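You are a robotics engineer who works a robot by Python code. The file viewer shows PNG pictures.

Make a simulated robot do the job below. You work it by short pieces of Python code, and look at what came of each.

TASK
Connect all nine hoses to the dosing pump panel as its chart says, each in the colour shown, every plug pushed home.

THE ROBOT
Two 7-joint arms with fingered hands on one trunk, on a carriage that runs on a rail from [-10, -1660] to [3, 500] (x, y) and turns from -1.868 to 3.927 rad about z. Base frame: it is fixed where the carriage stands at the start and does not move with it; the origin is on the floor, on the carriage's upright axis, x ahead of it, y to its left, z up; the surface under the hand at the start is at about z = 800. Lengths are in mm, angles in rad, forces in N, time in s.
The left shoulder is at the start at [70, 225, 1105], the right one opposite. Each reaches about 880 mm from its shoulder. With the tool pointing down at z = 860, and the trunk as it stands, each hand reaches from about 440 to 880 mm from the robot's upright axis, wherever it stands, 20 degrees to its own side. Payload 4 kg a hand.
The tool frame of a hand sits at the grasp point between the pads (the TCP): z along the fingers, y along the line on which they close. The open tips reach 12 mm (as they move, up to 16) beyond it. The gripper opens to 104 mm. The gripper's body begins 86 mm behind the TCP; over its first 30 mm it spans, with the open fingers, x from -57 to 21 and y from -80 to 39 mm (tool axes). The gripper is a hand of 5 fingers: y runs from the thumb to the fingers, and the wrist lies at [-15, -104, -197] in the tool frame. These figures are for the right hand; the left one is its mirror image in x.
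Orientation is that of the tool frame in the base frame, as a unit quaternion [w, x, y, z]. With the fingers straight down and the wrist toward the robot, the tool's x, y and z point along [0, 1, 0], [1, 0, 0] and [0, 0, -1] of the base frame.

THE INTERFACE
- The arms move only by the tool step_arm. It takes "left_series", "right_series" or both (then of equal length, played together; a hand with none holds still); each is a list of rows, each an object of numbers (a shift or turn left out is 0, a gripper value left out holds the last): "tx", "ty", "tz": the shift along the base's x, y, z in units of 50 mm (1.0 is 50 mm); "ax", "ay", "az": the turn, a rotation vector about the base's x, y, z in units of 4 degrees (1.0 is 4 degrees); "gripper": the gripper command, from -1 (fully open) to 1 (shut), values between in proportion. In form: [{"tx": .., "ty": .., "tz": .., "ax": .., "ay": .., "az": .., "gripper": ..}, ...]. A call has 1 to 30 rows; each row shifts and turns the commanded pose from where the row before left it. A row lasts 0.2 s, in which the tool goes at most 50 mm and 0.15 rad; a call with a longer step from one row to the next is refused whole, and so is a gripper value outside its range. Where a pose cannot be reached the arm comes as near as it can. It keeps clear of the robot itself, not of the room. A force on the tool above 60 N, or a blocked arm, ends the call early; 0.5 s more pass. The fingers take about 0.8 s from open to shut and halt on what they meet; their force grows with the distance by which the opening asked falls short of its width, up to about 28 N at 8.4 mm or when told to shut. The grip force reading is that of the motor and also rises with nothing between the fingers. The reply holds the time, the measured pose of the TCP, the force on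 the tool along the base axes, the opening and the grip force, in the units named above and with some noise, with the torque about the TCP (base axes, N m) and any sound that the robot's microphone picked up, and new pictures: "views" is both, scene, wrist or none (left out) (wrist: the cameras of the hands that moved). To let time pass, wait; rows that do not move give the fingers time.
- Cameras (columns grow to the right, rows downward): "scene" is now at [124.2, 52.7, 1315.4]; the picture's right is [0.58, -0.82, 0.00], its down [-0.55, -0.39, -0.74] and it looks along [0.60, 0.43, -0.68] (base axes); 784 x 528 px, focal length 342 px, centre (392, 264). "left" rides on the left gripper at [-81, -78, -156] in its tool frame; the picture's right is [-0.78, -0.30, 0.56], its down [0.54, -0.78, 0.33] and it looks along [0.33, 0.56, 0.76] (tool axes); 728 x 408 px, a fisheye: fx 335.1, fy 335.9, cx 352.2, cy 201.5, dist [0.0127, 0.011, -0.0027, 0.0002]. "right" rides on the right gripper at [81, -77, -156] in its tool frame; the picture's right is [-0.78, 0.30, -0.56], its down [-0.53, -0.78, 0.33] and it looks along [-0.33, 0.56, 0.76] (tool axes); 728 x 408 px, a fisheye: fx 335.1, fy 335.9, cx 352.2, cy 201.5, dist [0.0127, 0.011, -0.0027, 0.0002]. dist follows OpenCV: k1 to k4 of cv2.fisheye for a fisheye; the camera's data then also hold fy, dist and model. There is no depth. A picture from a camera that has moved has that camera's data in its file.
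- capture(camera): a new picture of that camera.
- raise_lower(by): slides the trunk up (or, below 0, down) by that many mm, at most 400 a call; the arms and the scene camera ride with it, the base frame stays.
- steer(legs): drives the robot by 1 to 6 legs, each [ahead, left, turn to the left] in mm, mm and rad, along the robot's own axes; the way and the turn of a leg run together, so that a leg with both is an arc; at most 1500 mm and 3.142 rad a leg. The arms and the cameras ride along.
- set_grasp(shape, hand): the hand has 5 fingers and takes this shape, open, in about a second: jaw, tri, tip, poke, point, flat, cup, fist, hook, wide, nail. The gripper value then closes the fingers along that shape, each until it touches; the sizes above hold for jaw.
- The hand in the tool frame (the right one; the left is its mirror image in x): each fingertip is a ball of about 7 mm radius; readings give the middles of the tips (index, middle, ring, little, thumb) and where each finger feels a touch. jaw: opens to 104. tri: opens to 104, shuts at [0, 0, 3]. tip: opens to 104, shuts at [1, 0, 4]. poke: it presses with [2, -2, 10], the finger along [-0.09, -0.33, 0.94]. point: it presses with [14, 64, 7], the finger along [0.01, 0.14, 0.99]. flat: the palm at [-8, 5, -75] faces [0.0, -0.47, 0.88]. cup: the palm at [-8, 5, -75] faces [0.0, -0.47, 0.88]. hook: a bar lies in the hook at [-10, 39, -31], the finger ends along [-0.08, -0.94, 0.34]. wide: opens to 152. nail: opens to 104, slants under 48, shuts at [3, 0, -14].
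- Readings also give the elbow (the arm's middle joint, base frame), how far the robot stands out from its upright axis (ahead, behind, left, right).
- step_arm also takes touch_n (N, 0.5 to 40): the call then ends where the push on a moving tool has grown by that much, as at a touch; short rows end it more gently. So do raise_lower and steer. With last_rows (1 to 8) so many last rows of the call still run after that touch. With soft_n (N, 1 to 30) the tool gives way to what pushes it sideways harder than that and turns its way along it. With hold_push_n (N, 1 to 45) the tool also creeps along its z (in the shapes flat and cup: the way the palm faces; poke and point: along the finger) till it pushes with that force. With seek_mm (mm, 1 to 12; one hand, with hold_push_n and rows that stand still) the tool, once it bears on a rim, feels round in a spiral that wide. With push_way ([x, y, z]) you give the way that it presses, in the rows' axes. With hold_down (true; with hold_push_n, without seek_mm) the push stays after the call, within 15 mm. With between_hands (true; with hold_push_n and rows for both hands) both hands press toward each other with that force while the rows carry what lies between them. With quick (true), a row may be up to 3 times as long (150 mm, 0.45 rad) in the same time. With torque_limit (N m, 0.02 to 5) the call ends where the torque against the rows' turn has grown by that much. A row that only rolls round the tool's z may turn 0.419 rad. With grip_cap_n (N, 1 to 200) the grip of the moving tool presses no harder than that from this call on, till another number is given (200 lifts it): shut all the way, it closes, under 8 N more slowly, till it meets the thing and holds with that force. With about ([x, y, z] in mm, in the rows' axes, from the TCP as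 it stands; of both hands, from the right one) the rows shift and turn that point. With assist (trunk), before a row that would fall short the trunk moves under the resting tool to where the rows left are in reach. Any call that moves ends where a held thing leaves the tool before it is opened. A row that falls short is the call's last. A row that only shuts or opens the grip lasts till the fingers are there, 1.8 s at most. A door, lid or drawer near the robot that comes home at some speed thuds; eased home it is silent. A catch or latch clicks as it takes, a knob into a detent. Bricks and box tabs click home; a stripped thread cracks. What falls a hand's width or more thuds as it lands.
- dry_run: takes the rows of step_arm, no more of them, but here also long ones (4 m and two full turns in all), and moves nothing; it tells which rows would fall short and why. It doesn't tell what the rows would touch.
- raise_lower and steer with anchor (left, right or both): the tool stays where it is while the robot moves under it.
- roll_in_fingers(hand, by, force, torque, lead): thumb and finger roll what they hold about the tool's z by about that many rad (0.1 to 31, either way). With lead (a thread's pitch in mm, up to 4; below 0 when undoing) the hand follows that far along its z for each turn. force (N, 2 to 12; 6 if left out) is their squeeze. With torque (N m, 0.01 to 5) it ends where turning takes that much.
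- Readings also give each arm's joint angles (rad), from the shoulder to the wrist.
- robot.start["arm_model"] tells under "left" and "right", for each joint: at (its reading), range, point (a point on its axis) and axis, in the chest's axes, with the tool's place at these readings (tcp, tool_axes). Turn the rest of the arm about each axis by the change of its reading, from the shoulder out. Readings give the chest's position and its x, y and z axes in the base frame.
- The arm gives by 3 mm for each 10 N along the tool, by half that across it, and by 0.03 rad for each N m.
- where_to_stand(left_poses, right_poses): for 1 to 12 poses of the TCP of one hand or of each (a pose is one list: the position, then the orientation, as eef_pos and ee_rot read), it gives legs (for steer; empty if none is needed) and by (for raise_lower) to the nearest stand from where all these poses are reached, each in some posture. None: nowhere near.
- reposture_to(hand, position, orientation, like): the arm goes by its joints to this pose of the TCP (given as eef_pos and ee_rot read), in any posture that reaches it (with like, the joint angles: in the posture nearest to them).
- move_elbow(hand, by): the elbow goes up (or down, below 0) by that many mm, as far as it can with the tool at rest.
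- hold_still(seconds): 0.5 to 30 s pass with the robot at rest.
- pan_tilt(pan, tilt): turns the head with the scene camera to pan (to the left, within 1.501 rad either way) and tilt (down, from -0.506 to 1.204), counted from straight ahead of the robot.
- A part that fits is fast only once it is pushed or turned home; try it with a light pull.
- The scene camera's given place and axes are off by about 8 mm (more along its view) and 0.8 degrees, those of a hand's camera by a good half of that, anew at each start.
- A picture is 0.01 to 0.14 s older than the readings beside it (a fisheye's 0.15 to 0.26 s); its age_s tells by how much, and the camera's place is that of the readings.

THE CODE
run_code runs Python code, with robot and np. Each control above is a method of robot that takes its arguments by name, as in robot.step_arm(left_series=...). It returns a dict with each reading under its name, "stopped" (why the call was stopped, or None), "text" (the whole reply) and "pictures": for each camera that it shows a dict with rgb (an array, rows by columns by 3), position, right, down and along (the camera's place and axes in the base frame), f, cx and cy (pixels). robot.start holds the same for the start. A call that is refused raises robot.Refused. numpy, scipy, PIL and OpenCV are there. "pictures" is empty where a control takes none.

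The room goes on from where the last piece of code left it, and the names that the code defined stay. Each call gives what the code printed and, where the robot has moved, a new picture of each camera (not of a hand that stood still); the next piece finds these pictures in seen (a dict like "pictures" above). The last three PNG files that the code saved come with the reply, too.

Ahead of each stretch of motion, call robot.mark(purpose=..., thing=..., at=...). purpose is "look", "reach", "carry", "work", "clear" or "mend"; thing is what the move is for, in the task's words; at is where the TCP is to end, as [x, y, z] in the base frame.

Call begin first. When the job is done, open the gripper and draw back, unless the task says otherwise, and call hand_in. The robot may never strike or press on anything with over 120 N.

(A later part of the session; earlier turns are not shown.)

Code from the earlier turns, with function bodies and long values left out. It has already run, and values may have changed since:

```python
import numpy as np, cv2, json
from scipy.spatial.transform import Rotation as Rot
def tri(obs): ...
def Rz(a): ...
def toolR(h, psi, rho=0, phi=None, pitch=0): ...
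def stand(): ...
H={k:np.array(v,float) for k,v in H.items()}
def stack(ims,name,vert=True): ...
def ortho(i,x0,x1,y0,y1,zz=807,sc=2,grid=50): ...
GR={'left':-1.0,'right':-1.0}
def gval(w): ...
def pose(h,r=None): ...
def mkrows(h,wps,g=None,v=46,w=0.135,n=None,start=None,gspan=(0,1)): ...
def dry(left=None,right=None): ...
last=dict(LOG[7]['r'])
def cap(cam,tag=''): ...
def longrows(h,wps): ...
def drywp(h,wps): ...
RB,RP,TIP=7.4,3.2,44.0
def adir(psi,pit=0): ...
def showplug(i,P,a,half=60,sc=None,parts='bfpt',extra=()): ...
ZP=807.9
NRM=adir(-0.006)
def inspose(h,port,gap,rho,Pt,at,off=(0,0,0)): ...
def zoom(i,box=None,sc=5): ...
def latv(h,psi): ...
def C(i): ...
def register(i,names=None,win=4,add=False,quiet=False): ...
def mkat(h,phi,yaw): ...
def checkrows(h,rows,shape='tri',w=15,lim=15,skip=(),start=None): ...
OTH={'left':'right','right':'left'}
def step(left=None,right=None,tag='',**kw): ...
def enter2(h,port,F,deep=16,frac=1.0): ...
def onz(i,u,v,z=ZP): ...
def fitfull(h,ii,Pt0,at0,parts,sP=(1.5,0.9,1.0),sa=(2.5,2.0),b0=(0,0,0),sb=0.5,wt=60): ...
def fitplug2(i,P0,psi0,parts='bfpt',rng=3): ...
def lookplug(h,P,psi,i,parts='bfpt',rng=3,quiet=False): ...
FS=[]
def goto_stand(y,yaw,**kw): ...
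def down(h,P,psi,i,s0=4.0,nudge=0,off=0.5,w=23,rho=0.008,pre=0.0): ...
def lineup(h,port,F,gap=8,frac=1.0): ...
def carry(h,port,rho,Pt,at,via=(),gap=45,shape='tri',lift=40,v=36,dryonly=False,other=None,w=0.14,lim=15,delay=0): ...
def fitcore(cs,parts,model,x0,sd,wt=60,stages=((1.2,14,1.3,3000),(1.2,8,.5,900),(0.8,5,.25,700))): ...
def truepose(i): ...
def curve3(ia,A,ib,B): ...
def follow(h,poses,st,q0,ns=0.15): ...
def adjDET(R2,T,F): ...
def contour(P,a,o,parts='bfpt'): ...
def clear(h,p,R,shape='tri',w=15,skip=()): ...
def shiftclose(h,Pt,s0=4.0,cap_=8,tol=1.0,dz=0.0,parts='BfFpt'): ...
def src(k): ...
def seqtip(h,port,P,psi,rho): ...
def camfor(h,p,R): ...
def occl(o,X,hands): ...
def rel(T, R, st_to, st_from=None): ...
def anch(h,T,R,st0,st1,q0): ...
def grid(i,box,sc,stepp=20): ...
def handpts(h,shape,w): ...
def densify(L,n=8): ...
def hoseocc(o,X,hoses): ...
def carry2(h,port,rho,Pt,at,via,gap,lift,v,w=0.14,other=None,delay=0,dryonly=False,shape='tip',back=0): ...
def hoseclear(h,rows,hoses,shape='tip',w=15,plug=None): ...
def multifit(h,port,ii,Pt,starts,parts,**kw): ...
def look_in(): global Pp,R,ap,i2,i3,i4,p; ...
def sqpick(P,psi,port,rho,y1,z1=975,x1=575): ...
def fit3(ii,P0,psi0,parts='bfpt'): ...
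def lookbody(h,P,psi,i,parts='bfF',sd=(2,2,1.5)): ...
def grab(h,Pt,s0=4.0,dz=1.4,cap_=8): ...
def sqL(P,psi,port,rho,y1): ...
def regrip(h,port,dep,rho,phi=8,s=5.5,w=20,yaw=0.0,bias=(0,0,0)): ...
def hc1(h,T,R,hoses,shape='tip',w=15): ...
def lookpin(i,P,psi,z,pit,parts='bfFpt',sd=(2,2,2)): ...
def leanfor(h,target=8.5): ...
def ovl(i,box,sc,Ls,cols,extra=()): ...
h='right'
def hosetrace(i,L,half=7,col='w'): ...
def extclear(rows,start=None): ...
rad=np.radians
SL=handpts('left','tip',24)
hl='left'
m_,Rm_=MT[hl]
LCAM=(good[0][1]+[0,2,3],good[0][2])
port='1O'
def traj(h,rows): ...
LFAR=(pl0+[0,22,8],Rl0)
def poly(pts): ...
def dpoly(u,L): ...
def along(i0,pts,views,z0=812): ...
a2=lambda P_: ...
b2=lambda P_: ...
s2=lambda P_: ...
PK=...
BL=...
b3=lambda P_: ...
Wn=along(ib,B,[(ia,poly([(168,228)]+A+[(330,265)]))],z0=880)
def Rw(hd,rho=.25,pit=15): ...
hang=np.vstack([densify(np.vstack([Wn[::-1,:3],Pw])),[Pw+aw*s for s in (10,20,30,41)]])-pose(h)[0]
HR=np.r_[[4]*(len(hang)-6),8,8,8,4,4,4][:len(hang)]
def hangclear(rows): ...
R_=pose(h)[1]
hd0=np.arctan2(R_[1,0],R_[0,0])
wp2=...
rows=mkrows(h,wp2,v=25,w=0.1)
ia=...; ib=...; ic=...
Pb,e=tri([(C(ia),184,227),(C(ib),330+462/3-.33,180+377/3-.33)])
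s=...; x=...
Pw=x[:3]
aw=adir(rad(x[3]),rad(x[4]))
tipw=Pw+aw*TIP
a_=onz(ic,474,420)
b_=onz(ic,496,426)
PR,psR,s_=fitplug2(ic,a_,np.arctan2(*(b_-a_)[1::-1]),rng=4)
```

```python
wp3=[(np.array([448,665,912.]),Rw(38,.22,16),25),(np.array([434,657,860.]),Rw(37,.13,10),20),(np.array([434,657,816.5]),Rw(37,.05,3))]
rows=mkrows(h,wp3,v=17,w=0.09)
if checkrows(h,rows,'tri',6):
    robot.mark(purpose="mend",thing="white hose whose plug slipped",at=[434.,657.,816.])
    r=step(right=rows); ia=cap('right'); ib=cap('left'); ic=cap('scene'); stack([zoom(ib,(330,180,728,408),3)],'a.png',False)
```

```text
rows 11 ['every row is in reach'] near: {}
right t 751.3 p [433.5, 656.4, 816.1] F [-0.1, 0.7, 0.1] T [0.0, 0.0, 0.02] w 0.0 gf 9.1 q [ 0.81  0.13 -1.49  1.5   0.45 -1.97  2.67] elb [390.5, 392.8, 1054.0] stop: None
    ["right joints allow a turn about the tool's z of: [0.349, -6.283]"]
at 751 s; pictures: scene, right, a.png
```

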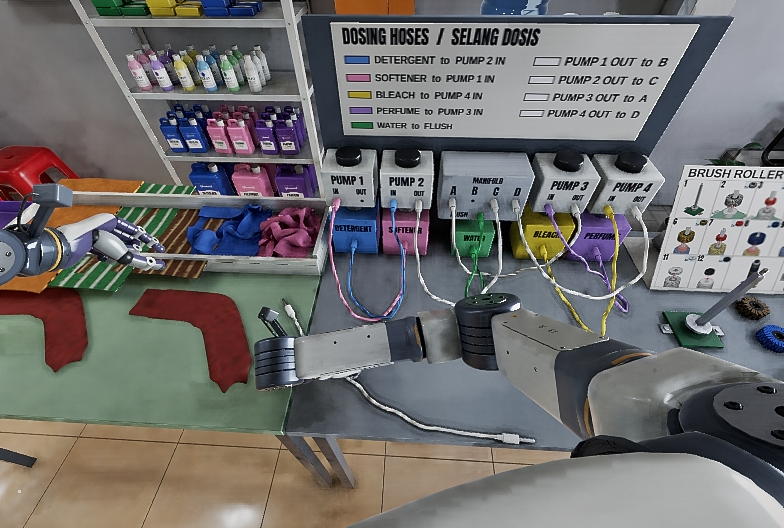

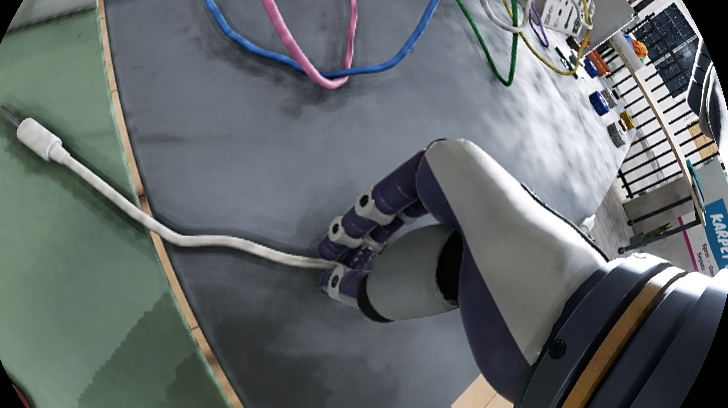

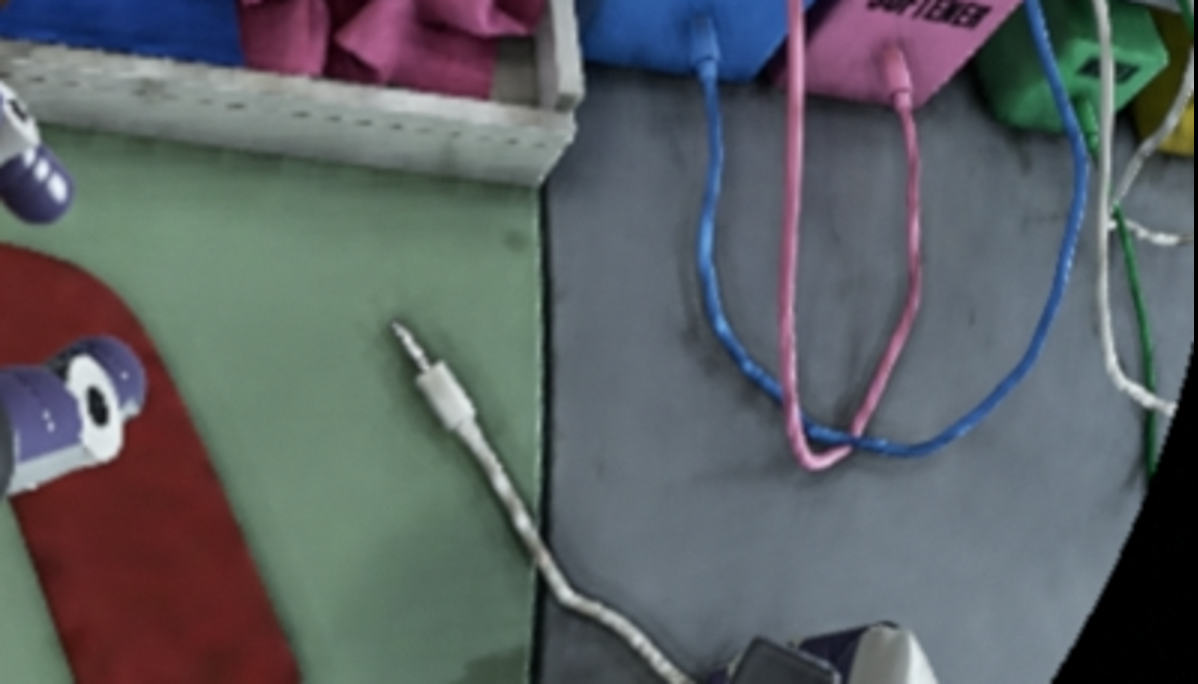

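```python
register(ic,win=3); register(ib,win=4)
a_=onz(ic,511,438.5); b_=onz(ic,535,440); PR,psR,s_=fitplug2(ic,a_,np.arctan2(*(b_-a_)[1::-1]),rng=4); print(PR,np.degrees(psR),s_,PR+adir(psR)*TIP)
a_=onz(ib,330+445/3-.33,180+397/3-.33); b_=onz(ib,330+397/3-.33,180+325/3-.33); P,psi,s_=fitplug2(ib,a_,np.arctan2(*(b_-a_)[1::-1]),rng=4); print(P,np.degrees(psi),s_)
stack([ortho(ic,260,680,220,900,zz=803,sc=2)],'a.png')
```

```text
reg 452 scene ['1O', 'B'] shift [ 0.03 -0.09 -0.06] rot [-0.04  0.11  0.1 ] rms 0.03
  reg 451 left ['1O'] shift [-0.63 -0.56 -0.2 ] rot [-0.35  0.4   0.46] rms 0.05
[310.33 316.53 807.9 ] -93.02704884297431 0.7637133035764644 [308.01 272.59 807.9 ]
[571.43 797.41 807.9 ] 38.247091890352344 0.453947727311142
at 751 s; pictures: a.png
```

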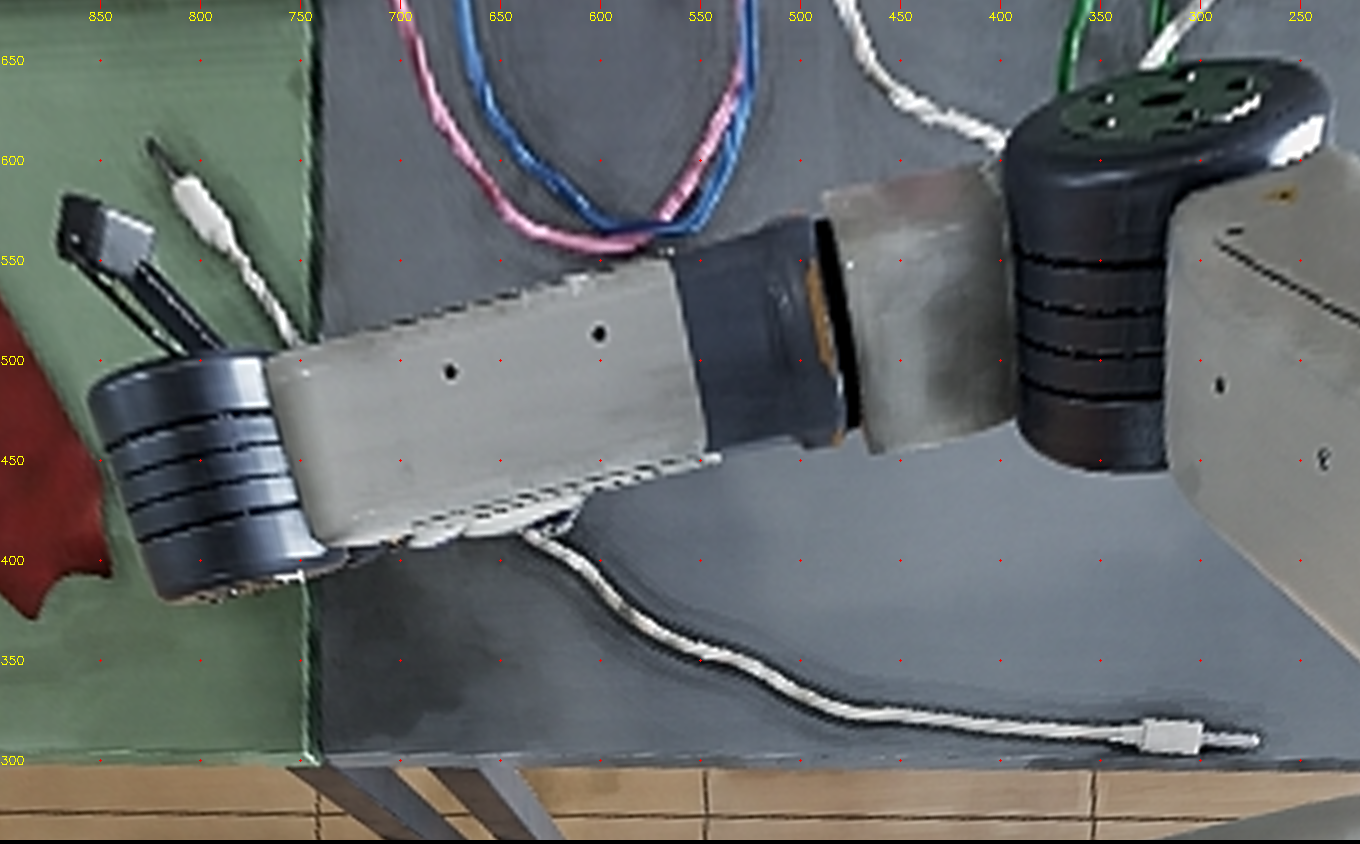

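```python
robot.mark(purpose="mend",thing="white hose whose plug slipped",at=[434.,657.,814.])
r=step(right=[dict(tz=-2.0/50,tx=4/50,ty=6/50),dict(gripper=gval(12)),dict(gripper=gval(25)),{}])
ia=cap('right'); ib=cap('left'); ic=cap('scene'); register(ib,win=3); register(ic,win=3)
PR,psR,s_=fitplug2(ic,PR,psR,rng=5); print(PR,np.degrees(psR),s_)
P,psi,s_=fitplug2(ib,P,psi,rng=5); print(P,np.degrees(psi),s_)
stack([showplug(ib,P,adir(psi)),showplug(ic,PR,adir(psR))],'a.png',False)
```

```text
right t 753.3 p [437.7, 662.4, 813.4] F [0.0, -0.7, 0.1] T [0.01, 0.02, 0.04] w 24.2 gf 0.0 q [ 0.83  0.12 -1.5   1.46  0.47 -1.95  2.67] elb [395.5, 397.3, 1060.0] stop: None
    ['left_mean force: [0.25, 0.14, -0.13]', 'right_mean force: [0.05, 0.15, 0.13]', "right joints allow a turn about the tool's z of: [0.349, -6.283]"]
  reg 454 left ['1O'] shift [-0.59 -0.54 -0.17] rot [-0.32  0.39  0.43] rms 0.05
  reg 455 scene ['1O', 'B'] shift [-0.02 -0.1  -0.11] rot [-0.12  0.11  0.1 ] rms 0.03
[307.53 318.94 807.9 ] -97.5840828250421 0.7210385520055493
[575.61 802.01 807.9 ] 38.7152104623695 0.4890322831618298
at 753 s; pictures: scene, right, a.png
```

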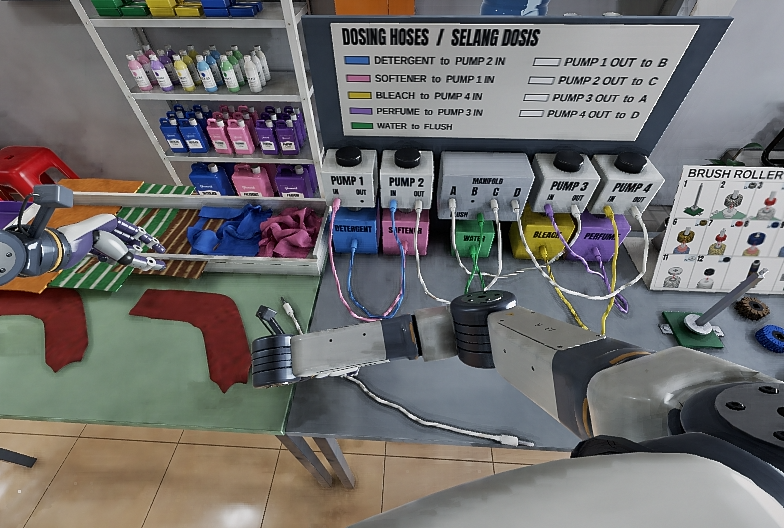

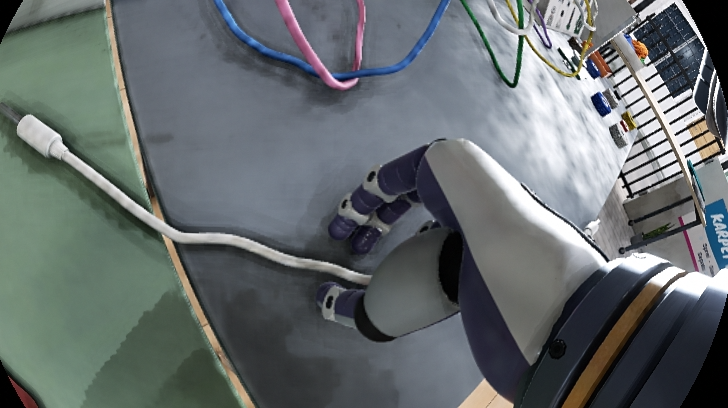

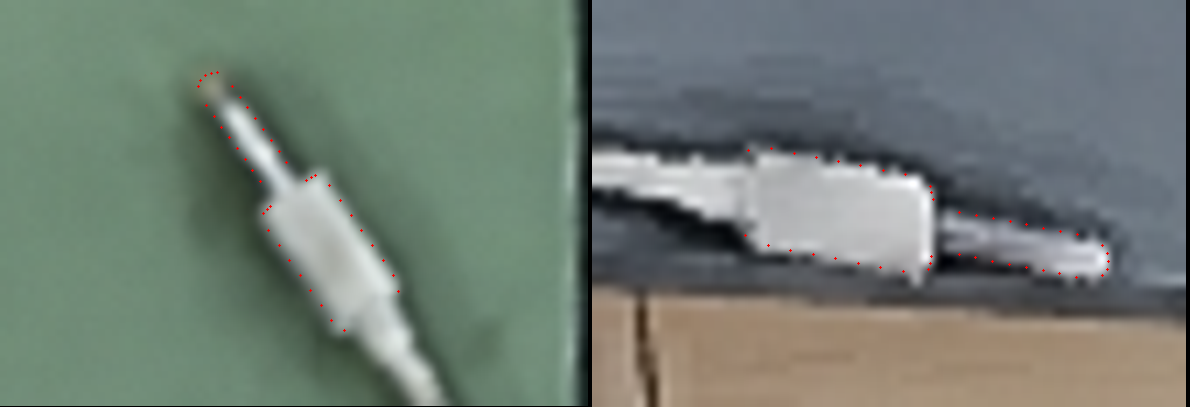

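```python
import time
t0=time.time(); G=fitfull(h,[427,428],np.array([4,-.2,4.9]),mkat(h,1.5,-2),['BfFpt','bfpt'],sP=(.8,.7,.7),sa=(3.5,3)); print('fit time',time.time()-t0)
t0=time.time(); register(428,names=['1O'],win=2.5,quiet=True); print('reg time',time.time()-t0)
for st_ in ((0,-4),(-8,-5),(-16,-8)):
    G=fitfull(h,[429,430],np.array([4.2,-.5,5.3]),mkat(h,*st_),['BfF','bfpt'],sP=(.8,.7,1.),sa=(6,3.5),b0=(.8,-.55,.1),sb=.5)
rho=.8; Pt0=np.array([3.6,-.4,5]); at=mkat(h,1.5,-3)
Rg=toolR(h,psi); Tg=np.array([P[0],P[1],812.])-adir(psi)*4
via=[(np.array([588,775,905.]),toolR(h,0.62,0.4,pitch=0.12),40),(np.array([612,715,1005.]),toolR(h,0.45,0.72,pitch=0.18),45),(np.array([655,648,1008.]),toolR(h,0.16,0.8,pitch=0.1),25)]
T,Ri=inspose(h,port,24,rho,Pt0,at); Th,Rh=inspose(h,port,-33,rho,Pt0,mkat(h,10,0))
rows=mkrows(h,[(Tg+[0,0,25],Rg,21)]+via+[(T-NRM*10,Ri,10),(T,Ri)],v=36,w=.14,start=(Tg,Rg)); print(len(rows))
def traj(h,rows,start=None):
    p,R=pose(h) if start is None else start; o=[]
    for x in rows:
        p=p+50*np.array([x.get(k,0) for k in('tx','ty','tz')]); R=Rot.from_rotvec(np.radians(4*np.array([x.get(k,0) for k in('ax','ay','az')]))).as_matrix()@R; o.append((p,R))
    return o
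LAWAY=(LFAR[0]+[-15,70,25],LFAR[1]); GL=GR[hl]; lr=[{}]*2+mkrows(hl,[(LAWAY[0]*.5+LCAM[0]*.5+[20,25,0],LCAM[1],80),LCAM],n=len(rows)-2,start=LAWAY); print(len(lr))
SR=handpts(h,'tri',11); SP=np.vstack([SR]+[np.r_[Pt0+at*s_,r_] for s_,r_ in((-25,6),(-10,8),(5,8),(22,4),(40,4))])
for (p_,R_),(pl,Rl) in zip(traj(h,rows,(Tg,Rg)),traj(hl,lr,LAWAY)):
    Qs=p_+SP[:,:3]@R_.T
    print(p_.round(),'dist',round(np.linalg.norm(p_-PR)),'hoses',[int((np.linalg.norm(Qs[:,None]-densify(L)[None],axis=2).min(1)-SP[:,3]-4).min()) for L in (PK,BL)],'left',round((np.linalg.norm(Qs[:,None]-(pl+SL[:,:3]@Rl.T)[None],axis=2)-SP[:,3,None]-SL[None,:,3]).min()),{k:v for k,v in clear(h,p_,R_,'tri',11).items() if v[0]<25})
drywp(h,[(pose(h)[0]+[0,0,30],pose(h)[1]),(Tg+[0,0,25],Rg),(Tg,Rg)]+[(w[0],w[1]) for w in via]+[(T,Ri),(Th,Rh)])
cl=C(430); print('side occl',occl(cl['position'],[H[port]-NRM*s for s in (0,24,35,50,57)],[(h,T,Ri,'tri',11)]))
```

```text
fit [ 4.53 -0.7   5.34  0.14 -4.66 -0.37  0.11 -0.18] sc [0.41 0.44]
fit time 0.24903011322021484
reg time 0.04945778846740723
  fit [ 4.67 -1.33  4.77 -0.93 -2.37  1.32 -0.36  0.23] sc [0.29 0.2 ]
  fit [  5.59  -1.45   5.92 -18.17  -8.66   0.68  -0.86   0.43] sc [0.35 0.44]
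  fit [  5.67  -1.36   5.89 -18.25  -8.9    0.64  -0.89   0.36] sc [0.35 0.45]
13
13
[572. 800. 824.] dist 549 hoses [78, 109] left 100 {}
[575. 796. 847.] dist 548 hoses [70, 111] left 104 {}
[580. 788. 869.] dist 546 hoses [54, 109] left 123 {}
[585. 779. 892.] dist 544 hoses [40, 110] left 145 {}
[592. 765. 920.] dist 541 hoses [26, 117] left 173 {}
[599. 748. 949.] dist 538 hoses [17, 129] left 182 {}
[606. 731. 978.] dist 536 hoses [21, 116] left 171 {}
[618. 707. 999.] dist 533 hoses [31, 100] left 163 {}
[ 635.  679. 1007.] dist 526 hoses [32, 79] left 168 {}
[ 654.  652. 1006.] dist 520 hoses [32, 52] left 168 {}
[674. 637. 998.] dist 521 hoses [41, 30] left 156 {}
[689. 628. 991.] dist 524 hoses [44, 16] left 144 {}
[701. 627. 989.] dist 531 hoses [44, 15] left 137 {'2I': (20.0, 3)}
["right hand would fall short: row 2, 3, 4 (row 2: the arm would meet the robot's body; short by 40.0 mm and 0.017 rad; another posture of the arm reaches the last pose; with assist the robot looks for a place from which the rows are in reach)"]
side occl [44, 27, 19, 7, 2]
at 753 s; pictures: scene
```

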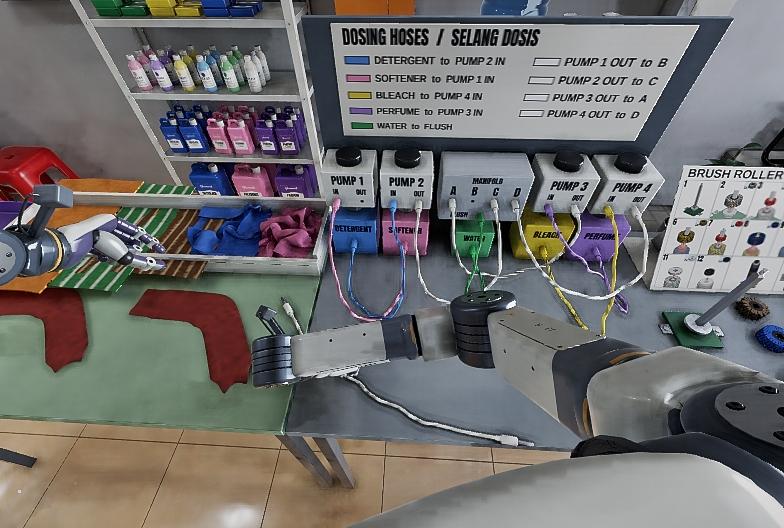

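```python
p,R=pose(h); Tp=np.array([P[0],P[1],ZP+28])-adir(psi)*4-4*latv(h,psi)
rows=mkrows(h,[(p+[0,2,28],R,22),(Tp+[-15,-14,6],Rg,25),(Tp,Rg)],v=34,w=0.1); lr=mkrows(hl,[LAWAY],n=len(rows)); print(len(rows),len(lr))
print([l for l in dry(left=lr,right=rows)['text'].split('\n') if 'fingertips' not in l])
st=stand(); q_=np.array(last['right_joint angles'])
for s_ in (st,(st[0]+60,st[1],st[2]),(st[0],st[1]+.15,st[2]),(st[0],st[1],st[2]-50),(st[0]+80,st[1]+.05,st[2])):
    ms,qs,el=follow(h,[(p,R),(Tp,Rg),(Tg,Rg)]+[(w[0],w[1]) for w in via]+[(T,Ri),(Th,Rh)],s_,q_); print(np.round(s_,2),ms,np.round(qs[1],2),np.round(qs[-1],2))
print(robot.where_to_stand(right_poses=[list(map(float,t))+list(map(float,np.roll(Rot.from_matrix(R_).as_quat(),1))) for t,R_ in ((Tg,Rg),(T,Ri),(Th,Rh))])['text'][:300])
```

```text
9 9
["right hand would fall short: row 7, 8, 9 (row 7: the arm would meet the robot's body; short by 12.0 mm and 0.0 rad; the last pose is in reach with the trunk moved by -150.0 mm; with assist the robot looks for a place from which the rows are in reach)"]
[ 496.6     0.41 1287.3 ] [-0.46 -0.46 -0.37  0.37  0.39  0.39  0.44] [ 0.95 -0.29 -1.06  0.43  0.08 -1.61  2.17] [ 1.26  0.39 -1.17  0.89  1.17 -1.4   2.54]
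[ 556.6     0.41 1287.3 ] [0.07 0.08 0.19 0.28 0.42 0.42 0.46] [ 0.91 -0.31 -0.99  0.48  0.01 -1.58  2.12] [ 1.23  0.56 -1.18  1.05  1.22 -1.4   2.53]
[ 496.6     0.56 1287.3 ] [ 0.   -0.01 -5.27 -2.98 -2.69 -2.39 -2.22] [ 1.07 -0.4  -0.83  0.04 -0.03 -1.4   2.16] [-1.15  2.57  0.98  0.03  1.93 -2.01 -3.  ]
[ 496.6     0.41 1237.3 ] [-0.41 -0.43 -5.26 -3.15 -2.89 -2.6  -2.46] [ 1.16 -0.4  -1.21  0.03  0.34 -1.41  2.09] [-1.15  2.57  0.99  0.03  1.94 -2.01 -3.  ]
[ 576.6     0.46 1287.3 ] [0.07 0.19 0.2  0.2  0.38 0.43 0.45] [ 0.78 -0.17 -0.86  0.78 -0.12 -1.71  2.07] [ 1.19  0.7  -1.16  1.16  1.24 -1.4   2.54]
legs: [[0.0, 0.0, 0.524]]
by: -200.0
at 753 s; pictures: scene
```

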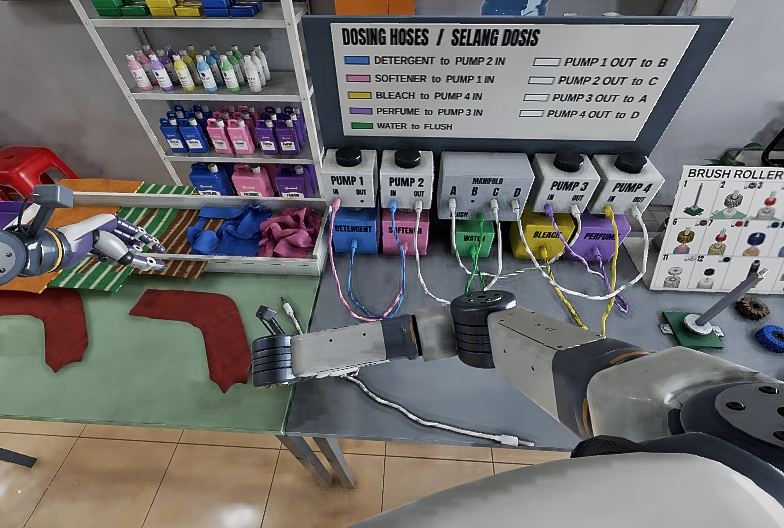

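```python
q_l=np.array(last['left_joint angles'])
for yw in (.6,.68,.76):
  for dz in (0,-40):
    s_=(st[0],yw,st[2]+dz)
    seq=[(p+[0,0,30],R),(Tp,Rg),(Tg,Rg)]+[(w[0],w[1]) for w in via]+[(T,Ri),(Th,Rh)]
    ms,qs,el=follow(h,seq,s_,q_); print(yw,dz,ms,np.round(qs[1],2),np.round(qs[-1],2))
    sq=[rel(t_-[0,0,dz],R_,s_) for t_,R_ in seq]; drywp(h,sq)
    t_,R_=rel(LCAM[0]-[0,0,dz],LCAM[1],s_); drywp(hl,[(t_,R_)])
```

```text
0.6 0 [0.   0.17 0.29 0.3  0.31 0.31 0.33] [ 1.02 -0.23 -1.2   0.37  0.34 -1.55  2.23] [ 1.17  0.74 -1.12  1.18  1.2  -1.41  2.66]
['every row is in reach']
['left hand would fall short: row 1 (row 1: the arm is stretched; short by 36.0 mm and 0.035 rad; the last pose is in reach with the trunk moved by -100.0 mm; with assist the robot looks for a place from which the rows are in reach)']
0.6 -40 [0.04 0.28 0.24 0.3  0.27 0.27 0.31] [ 1.08 -0.11 -1.36  0.62  0.53 -1.7   2.29] [ 1.29  0.77 -1.22  1.2   1.29 -1.44  2.68]
['every row is in reach']
['left hand would fall short: row 1 (row 1: the arm is stretched; short by 19.0 mm and 0.017 rad; the last pose is in reach with the trunk moved by -50.0 mm; with assist the robot looks for a place from which the rows are in reach)']
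0.68 0 [0.   0.29 0.26 0.29 0.28 0.28 0.3 ] [ 0.98 -0.04 -1.23  0.63  0.4  -1.67  2.3 ] [ 1.11  0.88 -1.09  1.27  1.22 -1.4   2.69]
['every row is in reach']
['left hand would fall short: row 1 (row 1: the arm is stretched; short by 59.0 mm and 0.07 rad; no clear posture reaches the last pose from here; with assist the robot looks for a place from which the rows are in reach)']
0.68 -40 [0.02 0.24 0.22 0.31 0.24 0.25 0.28] [ 1.08  0.05 -1.39  0.8   0.61 -1.76  2.38] [ 1.25  0.91 -1.19  1.29  1.31 -1.43  2.71]
['right hand would fall short: row 1 (row 1: joint 6, 7 at its end (1 is at the shoulder); short by 12.0 mm and 0.035 rad; another posture of the arm reaches the last pose; with assist the robot looks for a place from which the rows are in reach)']
['left hand would fall short: row 1 (row 1: the arm is stretched; short by 44.0 mm and 0.052 rad; no clear posture reaches the last pose from here; with assist the robot looks for a place from which the rows are in reach)']
0.76 0 [0.   0.24 0.23 0.29 0.25 0.25 0.28] [ 0.96  0.11 -1.24  0.81  0.45 -1.73  2.37] [ 1.05  1.01 -1.04  1.35  1.25 -1.39  2.72]
['every row is in reach']
['left hand would fall short: row 1 (row 1: the arm is stretched; short by 84.0 mm and 0.087 rad; no clear posture reaches the last pose from here; with assist the robot looks for a place from which the rows are in reach)']
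0.76 -40 [0.   0.21 0.21 0.32 0.22 0.23 0.26] [ 1.08  0.19 -1.42  0.95  0.68 -1.79  2.45] [ 1.19  1.05 -1.15  1.37  1.32 -1.42  2.74]
['right hand would fall short: row 1 (row 1: joint 6, 7 at its end (1 is at the shoulder); short by 45.0 mm and 0.087 rad; another posture of the arm reaches the last pose; with assist the robot looks for a place from which the rows are in reach)']
['left hand would fall short: row 1 (row 1: the arm is stretched; short by 69.0 mm and 0.07 rad; no clear posture reaches the last pose from here; with assist the robot looks for a place from which the rows are in reach)']
at 753 s; pictures: scene
```

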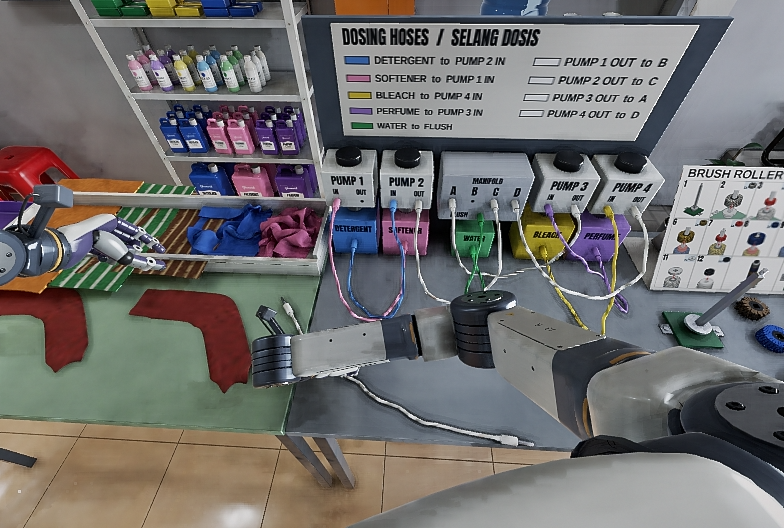

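```python
s_=(st[0],0.62,st[2]); X=[H[port]-NRM*s for s in (0,24,35,50,57)]; rng=np.random.default_rng(2); res=[]
SRs=np.vstack([np.c_[T_+SR[:,:3]@R_.T,SR[:,3]] for T_,R_ in ((T,Ri),(Th,Rh))+tuple((w[0],w[1]) for w in via[1:])])
pl,Rl=pose(hl); Qz=Rz(s_[1]-st[1]); pl2=Qz@(pl-[0,st[0],0])+[0,st[0],0]; Rl2=Qz@Rl; print('left after turn',pl2.round())
for k in range(30000):
    Rn=Rot.from_rotvec(rng.normal(size=3)*.3).as_matrix()@LCAM[1]; cp=np.array([rng.uniform(530,630),rng.uniform(800,900),rng.uniform(1060,1150)]); Rc=Rn@Rm_; v=Rc.T@(H[port]-NRM*30-cp); dist=np.linalg.norm(v); th=np.arccos(v[2]/dist); u=335*th*v[:2]/np.linalg.norm(v[:2])
    if not(70<u[0]<235 and -120<u[1]<50): continue
    T_=cp-Rn@m_; Qn=T_+SL[:,:3]@Rn.T
    wr=T_+Rn@np.array([15,-104,-197.]); sh=Rz(s_[1])@np.array([70,225,0])+[0,st[0],st[2]]
    if np.linalg.norm(wr-sh)>668: continue
    if (np.linalg.norm(Qn[:,None]-SRs[None,:,:3],axis=2)-SL[:,3,None]-SRs[None,:,3]).min()<60: continue
    if min(x[0] for x in clear(hl,T_,Rn,'tip',24).values())<55 or hc1(hl,T_,Rn,[PK],'tip',24)[0]<35: continue
    res.append((np.linalg.norm(Rot.from_matrix(Rn@Rl2.T).as_rotvec())*60+dist+0.6*(cp[2]-1030),T_,Rn,cp,u,dist))
res.sort(key=lambda r:r[0]); print(len(res)); good=[]
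for r_ in res[:40]:
    o=occl(r_[3],X,[(h,T,Ri,'tri',11),(hl,r_[1],r_[2],'tip',24)]); o2=hoseocc(r_[3],X,[np.vstack([H['1I'],PK])])
    if min(o[:4])<4 or min(o2)<10: continue
    t=dry(left=longrows(hl,[rel(r_[1],r_[2],s_)]))['text']
    if 'every row' not in t: continue
    good.append(r_); print(round(r_[0]),r_[1].round(),'cam',r_[3].round(),r_[4].round(),round(r_[5]),o,o2)
    if len(good)>3: break
Tpre,Rpre=rel(Tp+[0,0,8],Rg,s_); print(Tpre.round(),np.degrees(np.arctan2(Rpre[1,0],Rpre[0,0])))
print(hc1(h,Tpre,Rpre,[PK,BL],'tri',24))
```

```text
left after turn [ 395. 1040. 1074.]
992
340 [691. 786. 951.] cam [ 615.  812. 1125.] [235.  43.] 262 [43, 27, 19, 7, 1] [31, 34, 35, 37, 38]
342 [661. 791. 942.] cam [ 575.  803. 1113.] [233. -41.] 272 [37, 22, 14, 4, -1] [31, 34, 36, 38, 39]
345 [690. 796. 954.] cam [ 581.  811. 1111.] [234.  18.] 273 [38, 23, 15, 4, 0] [30, 33, 35, 37, 38]
347 [664. 796. 933.] cam [ 560.  815. 1093.] [221. -59.] 281 [35, 21, 13, 4, -1] [27, 30, 32, 34, 36]
[622. 676. 844.] 26.56850520559604
[-11, 11]
at 753 s; pictures: scene
```

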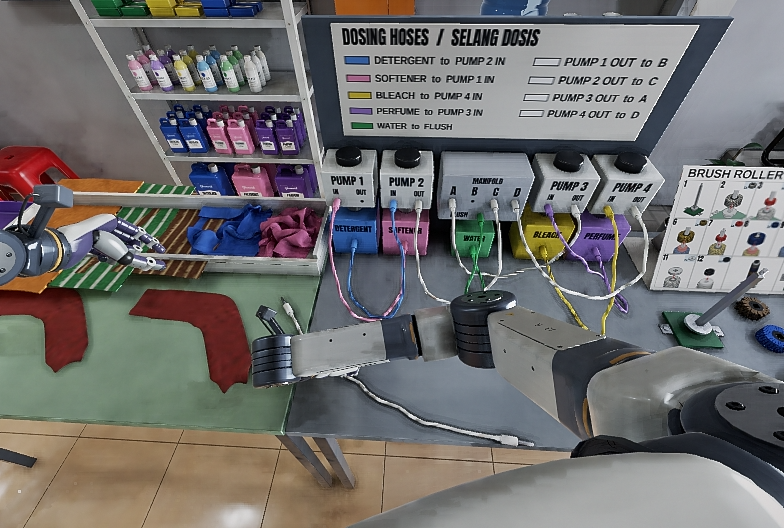

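```python
LCAM=(good[2][1],good[2][2])
robot.mark(purpose="reach",thing="white hose plug",at=[float(P[0]),float(P[1]),812.])
p,R=pose(h); R1=Rz(-(s_[1]-st[1]))@Rg
rows=mkrows(h,[(p+[2,2,24],R,18),(np.array([480,662,852.]),toolR(h,rad(33),0.04,pitch=0.08))],v=26,w=0.1); print(hoseclear(h,rows,[PK,BL],'tri',24))
if checkrows(h,rows,'tri',24):
    step(right=rows); goto_stand(st[0],0.62); print(pose(h)[0],pose(hl)[0],stand())
    ia=cap('right'); ic=cap('scene'); register(ic,win=4)
    P1,psi1,s1=fitplug2(ia,P,psi,rng=4); print(P1,np.degrees(psi1),s1); stack([showplug(ia,P1,adir(psi1))],'a.png')
```

```text
[[62 60 49 38 33]
 [96 98 91 85 83]]
  rows 5 ['every row is in reach'] near: {}
right t 754.7 p [480.4, 660.4, 853.8] F [0.8, -0.2, -0.2] T [0.01, -0.03, 0.01] w 24.2 gf 0.1 q [ 0.89  0.13 -1.42  1.44  0.49 -2.    2.64] elb [409.8, 400.5, 1076.8] stop: None
    ["right joints allow a turn about the tool's z of: [0.349, -6.283]"]
stand [-1.7, 495.7, 0.613] [3.2, 497.6, 1289.6] None
[436.4 758.3 852.7] [ 395.7 1039.2 1072.2] (497.6, 0.613, 1289.6)
  reg 458 scene ['1O', 'B'] shift [-0.2   0.02  0.04] rot [-0.11 -0.03  0.05] rms 0.06
[577.03 801.21 807.9 ] 36.402746987052346 0.4558042505702546
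at 756 s; pictures: scene, right, left, a.png
```

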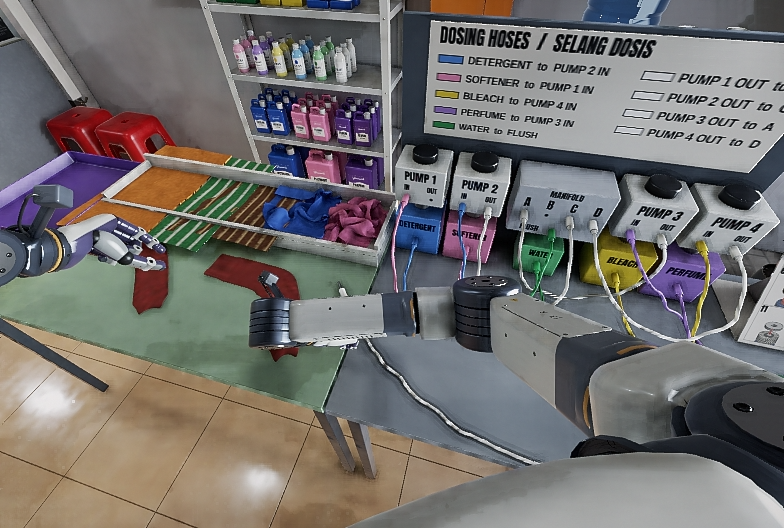

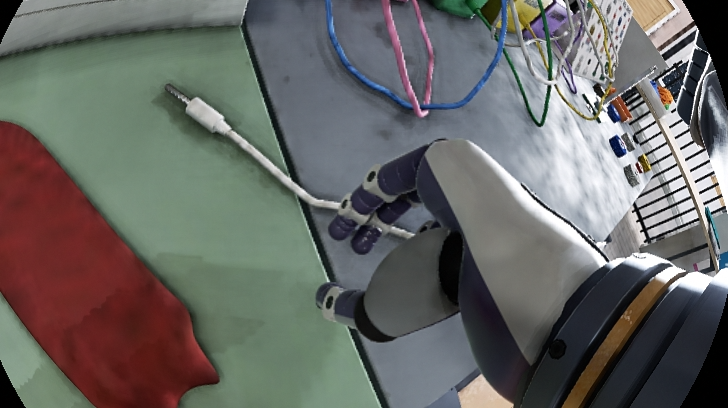

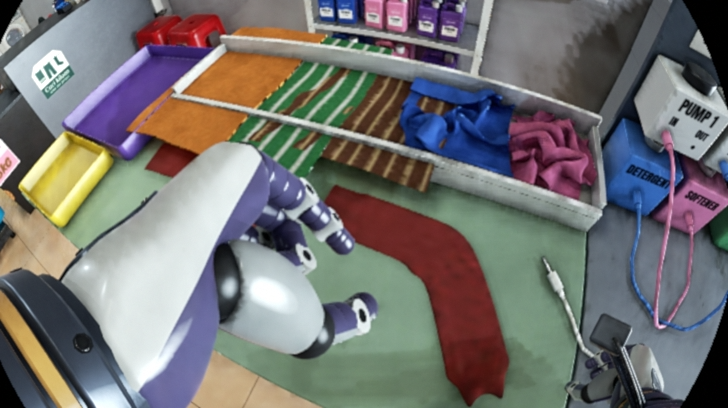

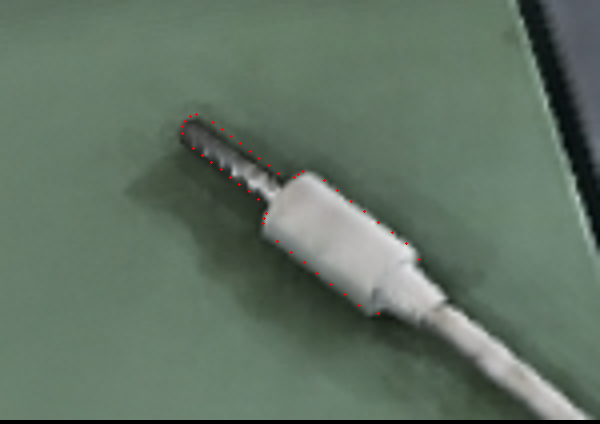

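```python
P,psi=P1,rad(37.2); Rg=toolR(h,psi); Tp=np.array([P[0],P[1],ZP+28])-adir(psi)*4-4*latv(h,psi)
rows=mkrows(h,[(Tp+[-25,-10,10],Rg,25),(Tp,Rg)],v=34,w=0.1,start=truepose(ia))
if checkrows(h,rows,'tri',24,lim=25):
    robot.mark(purpose="reach",thing="white hose plug",at=[float(P[0]),float(P[1]),812.])
    step(right=rows); ip=cap('right'); P,psi=lookplug(h,P,psi,ip); P,psi=lookbody(h,P,psi,ip,parts='bfFt')
    i0=down(h,P,psi,ip,s0=3.8,pre=1.0,off=.3,w=23)
    P,psi=lookbody(h,P,psi,i0,parts='BfFt'); p,R=truepose(i0); Pt=R.T@(P-p); print(Pt,np.degrees(psi),np.degrees(np.arctan2(R[1,0],R[0,0])))
    stack([showplug(ip,P,adir(psi)),showplug(i0,P,adir(psi))],'a.png',False)
```

```text
rows 7 ['every row is in reach'] near: {}
right t 757.9 p [570.3, 800.7, 834.8] F [0.2, 0.0, 0.0] T [0.02, 0.01, -0.02] w 24.2 gf 0.2 q [ 1.08 -0.13 -1.42  0.56  0.6  -1.66  2.33] elb [395.3, 577.7, 1135.8] stop: None
    ["right joints allow a turn about the tool's z of: [0.175, -2.269]"]
  no holes in 459
  plug [574.53 801.44 807.9 ] psi 37.8 sc 0.36 in tool [ 0.58  2.23 28.04] bias [0.93 1.05 1.04]
  body [576.5  803.12  37.69] [0.55] in tool [ 3.16  2.1  28.21]
right t 758.9 p [572.9, 801.5, 814.4] F [-0.1, -0.1, 0.2] T [0.01, 0.03, -0.01] w 23.4 gf 0.2 q [ 1.06 -0.18 -1.42  0.43  0.59 -1.57  2.3 ] elb [382.7, 587.5, 1128.9] stop: None
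    ["right joints allow a turn about the tool's z of: [0.0, -2.269]"]
right t 760.5 p [573.8, 800.8, 812.1] F [0.2, 0.3, 1.0] T [-0.03, 0.01, 0.06] w 22.3 gf 0.0 q [ 1.06 -0.19 -1.42  0.41  0.58 -1.56  2.3 ] elb [377.8, 588.3, 1128.8] stop: stopped in row 5 (right hand): the force on the tool changed by as much as was asked; the commanded pose now lies on the row's line, as far along as the tool got
    ['right_touch: [-, [-12.9, 16.2, 12.6], -, -, -]', "right joints allow a turn about the tool's z of: [0.0, -2.269]", "stopped in row 5 (right hand): the force on the tool changed by as much as was asked; the commanded pose now lies on the row's line, as far along as the tool got"]
  body [575.4  802.99  37.68] [0.5] in tool [ 2.41 -0.09  5.79]
[ 2.41 -0.09  5.79] 37.681338741122445 37.46501676803759
at 760 s; pictures: scene, right, a.png
```

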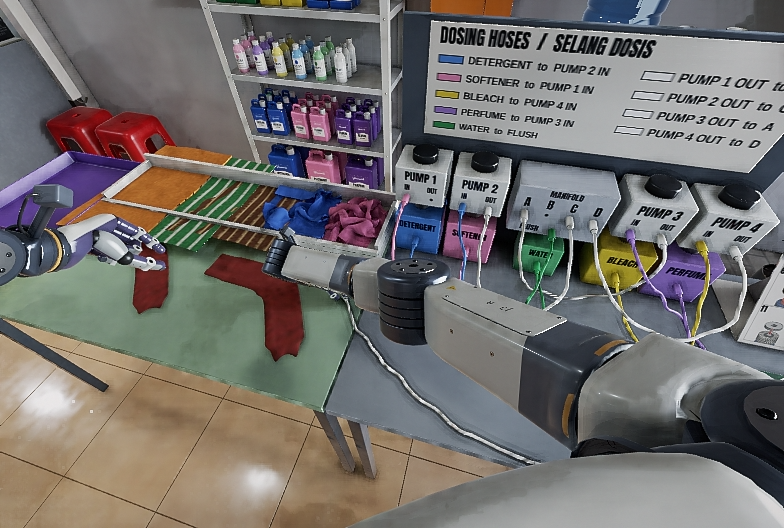

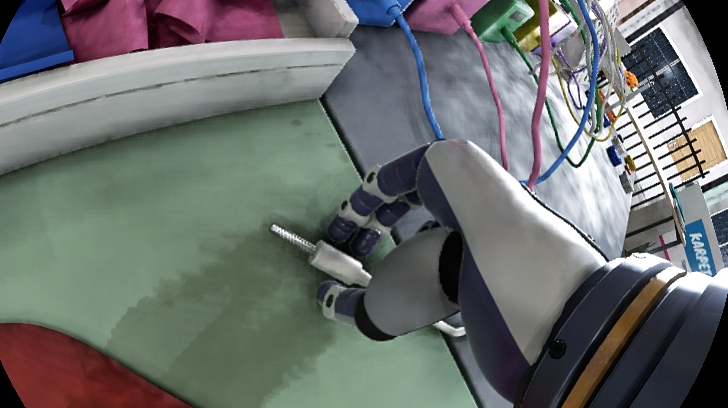

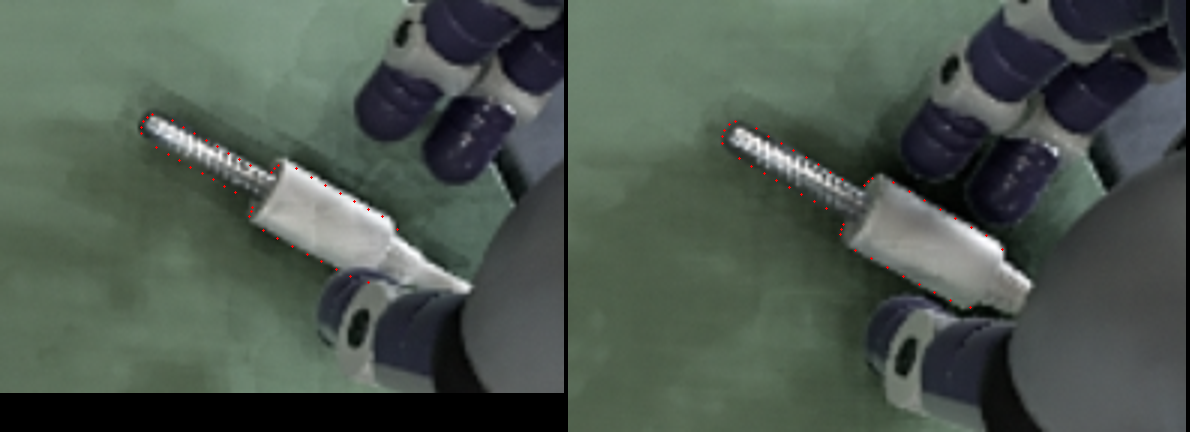

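```python
def meas2(h,port,Pt,at,parts=('BfFpt','bfpt'),pred=None,sa=(3.5,3),sP=(.8,.7,.8),dphi=(0,-9,-18),names=None):
    ii=[cap(h,'m'),cap(OTH[h],'m')]; ob=register(ii[0],names=[port],win=5,quiet=True) if names is None else register(ii[0],names=names,win=5,quiet=True)
    o2=register(ii[1],names=[port],win=4,quiet=True); p,R=truepose(ii[0]); rd=pose(h)[0]-p
    b0,sb=(np.zeros(3),.7) if ob else ((0.5*rd if pred is None else 0.45*(pred-p)+0.28*rd),.9)
    sg=1 if h=='right' else -1; ph,yw=np.degrees(np.arctan2(at[2],sg*at[0])),np.degrees(np.arcsin(at[1])); best=None
    for k,d in enumerate(dphi):
        G=fitfull(h,ii,Pt+np.array([0,0,-d*.04]),mkat(h,ph+d,yw+d*.2),list(parts),sP=sP,sa=sa if k==0 else (5,3.5),b0=b0,sb=sb)
        if best is None or G['sc'].sum()>best['sc'].sum()+.03: best=G
        if best['sc'][0]>.33 and best['sc'][1]>.38: break
    F=best; F['ii']=ii; F['d']=F['P']+F['a']*TIP-H[port]; F['ae']=np.degrees(F['a']-NRM)[1:]; F['reg']=bool(ob); F['reg2']=bool(o2)
    print('  t',last['time'],'reg',bool(ob),bool(o2),'b0',b0,'tip-hole',F['d'],'axis err',F['ae']); FS.append(F); return F
def insert3(h,port,Pt,at,parts=('BfFpt','bfpt'),parts2=('BfFpt','bfpt'),gap=9):
    FS.clear(); F=meas2(h,port,Pt,at,parts)
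    for k in range(2):
        if F['sc'][0]<.22 or F['sc'][1]<.22: print('  POOR FIT'); return None,F
        e=np.abs(F['ae']).max(); off=np.abs(F['d'][1:]).max()
        if (k==0 and off<1.6 and e<2.5) or (k==1 and off<4.5): break
        T_=lineup(h,port,F,gap=gap,frac=min(1,9/max(e,.1))); F=meas2(h,port,F['Pt'],F['at'],parts2,pred=T_,sa=(1.8,1.5),sP=(.5,.5,.6))
    if F['sc'][0]<.2 or F['sc'][1]<.2: print('  POOR FIT'); return None,F
    e=np.abs(F['ae']).max(); return enter2(h,port,F,frac=min(1,6/max(e,.1))),F
rho=.8; port='1O'; THING='white hose plug to PUMP 1 OUT'; Pt0=np.array([3.6,-.4,5]); at=mkat(h,1.5,-3)
via=[(np.array([588,780,905.]),toolR(h,0.6,0.38,pitch=0.12),40),(np.array([612,718,1010.]),toolR(h,0.45,0.72,pitch=0.18),45),(np.array([655,648,1008.]),toolR(h,0.16,0.8,pitch=0.1),25)]
LW=[(np.array([560,960,1040.]),LCAM[1],90),LCAM]
carry(h,port,rho,Pt0,at,via=via,lift=25,gap=26,v=36,other=LW,delay=1,dryonly=True)
T,Ri=inspose(h,port,26,rho,Pt0,at); p,R=pose(h); rows=mkrows(h,[(p+[0,0,25],R,21)]+via+[(T-NRM*14,Ri,14),(T,Ri)],v=36,w=.14); lr=[{}]*1+mkrows(hl,LW,n=len(rows)-1)
for (p_,R_),(pl,Rl) in zip(traj(h,rows),traj(hl,lr)):
    Qs=p_+SP[:,:3]@R_.T
    print(p_.round(),pl.round(),'hoses',[int((np.linalg.norm(Qs[:,None]-densify(L)[None],axis=2).min(1)-SP[:,3]-4).min()) for L in (PK,BL)],'left',round((np.linalg.norm(Qs[:,None]-(pl+SL[:,:3]@Rl.T)[None],axis=2)-SP[:,3,None]-SL[None,:,3]).min()),{k:v for k,v in clear(hl,pl,Rl,'tip',24).items() if v[0]<60})
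```

```text
at home: {'panel': (1.0, 4), '2I': (4.0, 3)}
['every row is in reach']
  rows 13 ['every row is in reach'] near: {}
['every row is in reach']
[574. 801. 824.] [ 395. 1039. 1074.] hoses [78, 110] left 136 {}
[576. 797. 847.] [ 407. 1033. 1071.] hoses [71, 112] left 136 {}
[581. 790. 871.] [ 432. 1021. 1066.] hoses [55, 111] left 149 {}
[586. 781. 896.] [ 468. 1004. 1059.] hoses [42, 114] left 164 {}
[593. 767. 926.] [ 504.  986. 1051.] hoses [29, 122] left 190 {}
[600. 750. 955.] [ 537.  965. 1041.] hoses [21, 134] left 196 {}
[607. 732. 984.] [ 567.  941. 1030.] hoses [26, 120] left 183 {}
[ 619.  708. 1004.] [ 595.  915. 1016.] hoses [35, 103] left 175 {}
[ 636.  679. 1009.] [ 619.  886. 1001.] hoses [34, 80] left 175 {}
[ 655.  651. 1006.] [642. 857. 986.] hoses [33, 51] left 173 {}
[672. 636. 997.] [666. 827. 970.] hoses [42, 30] left 161 {}
[687. 628. 990.] [682. 807. 960.] hoses [45, 16] left 150 {}
[699. 627. 989.] [690. 796. 954.] hoses [44, 14] left 142 {}
at 760 s; pictures: scene
```

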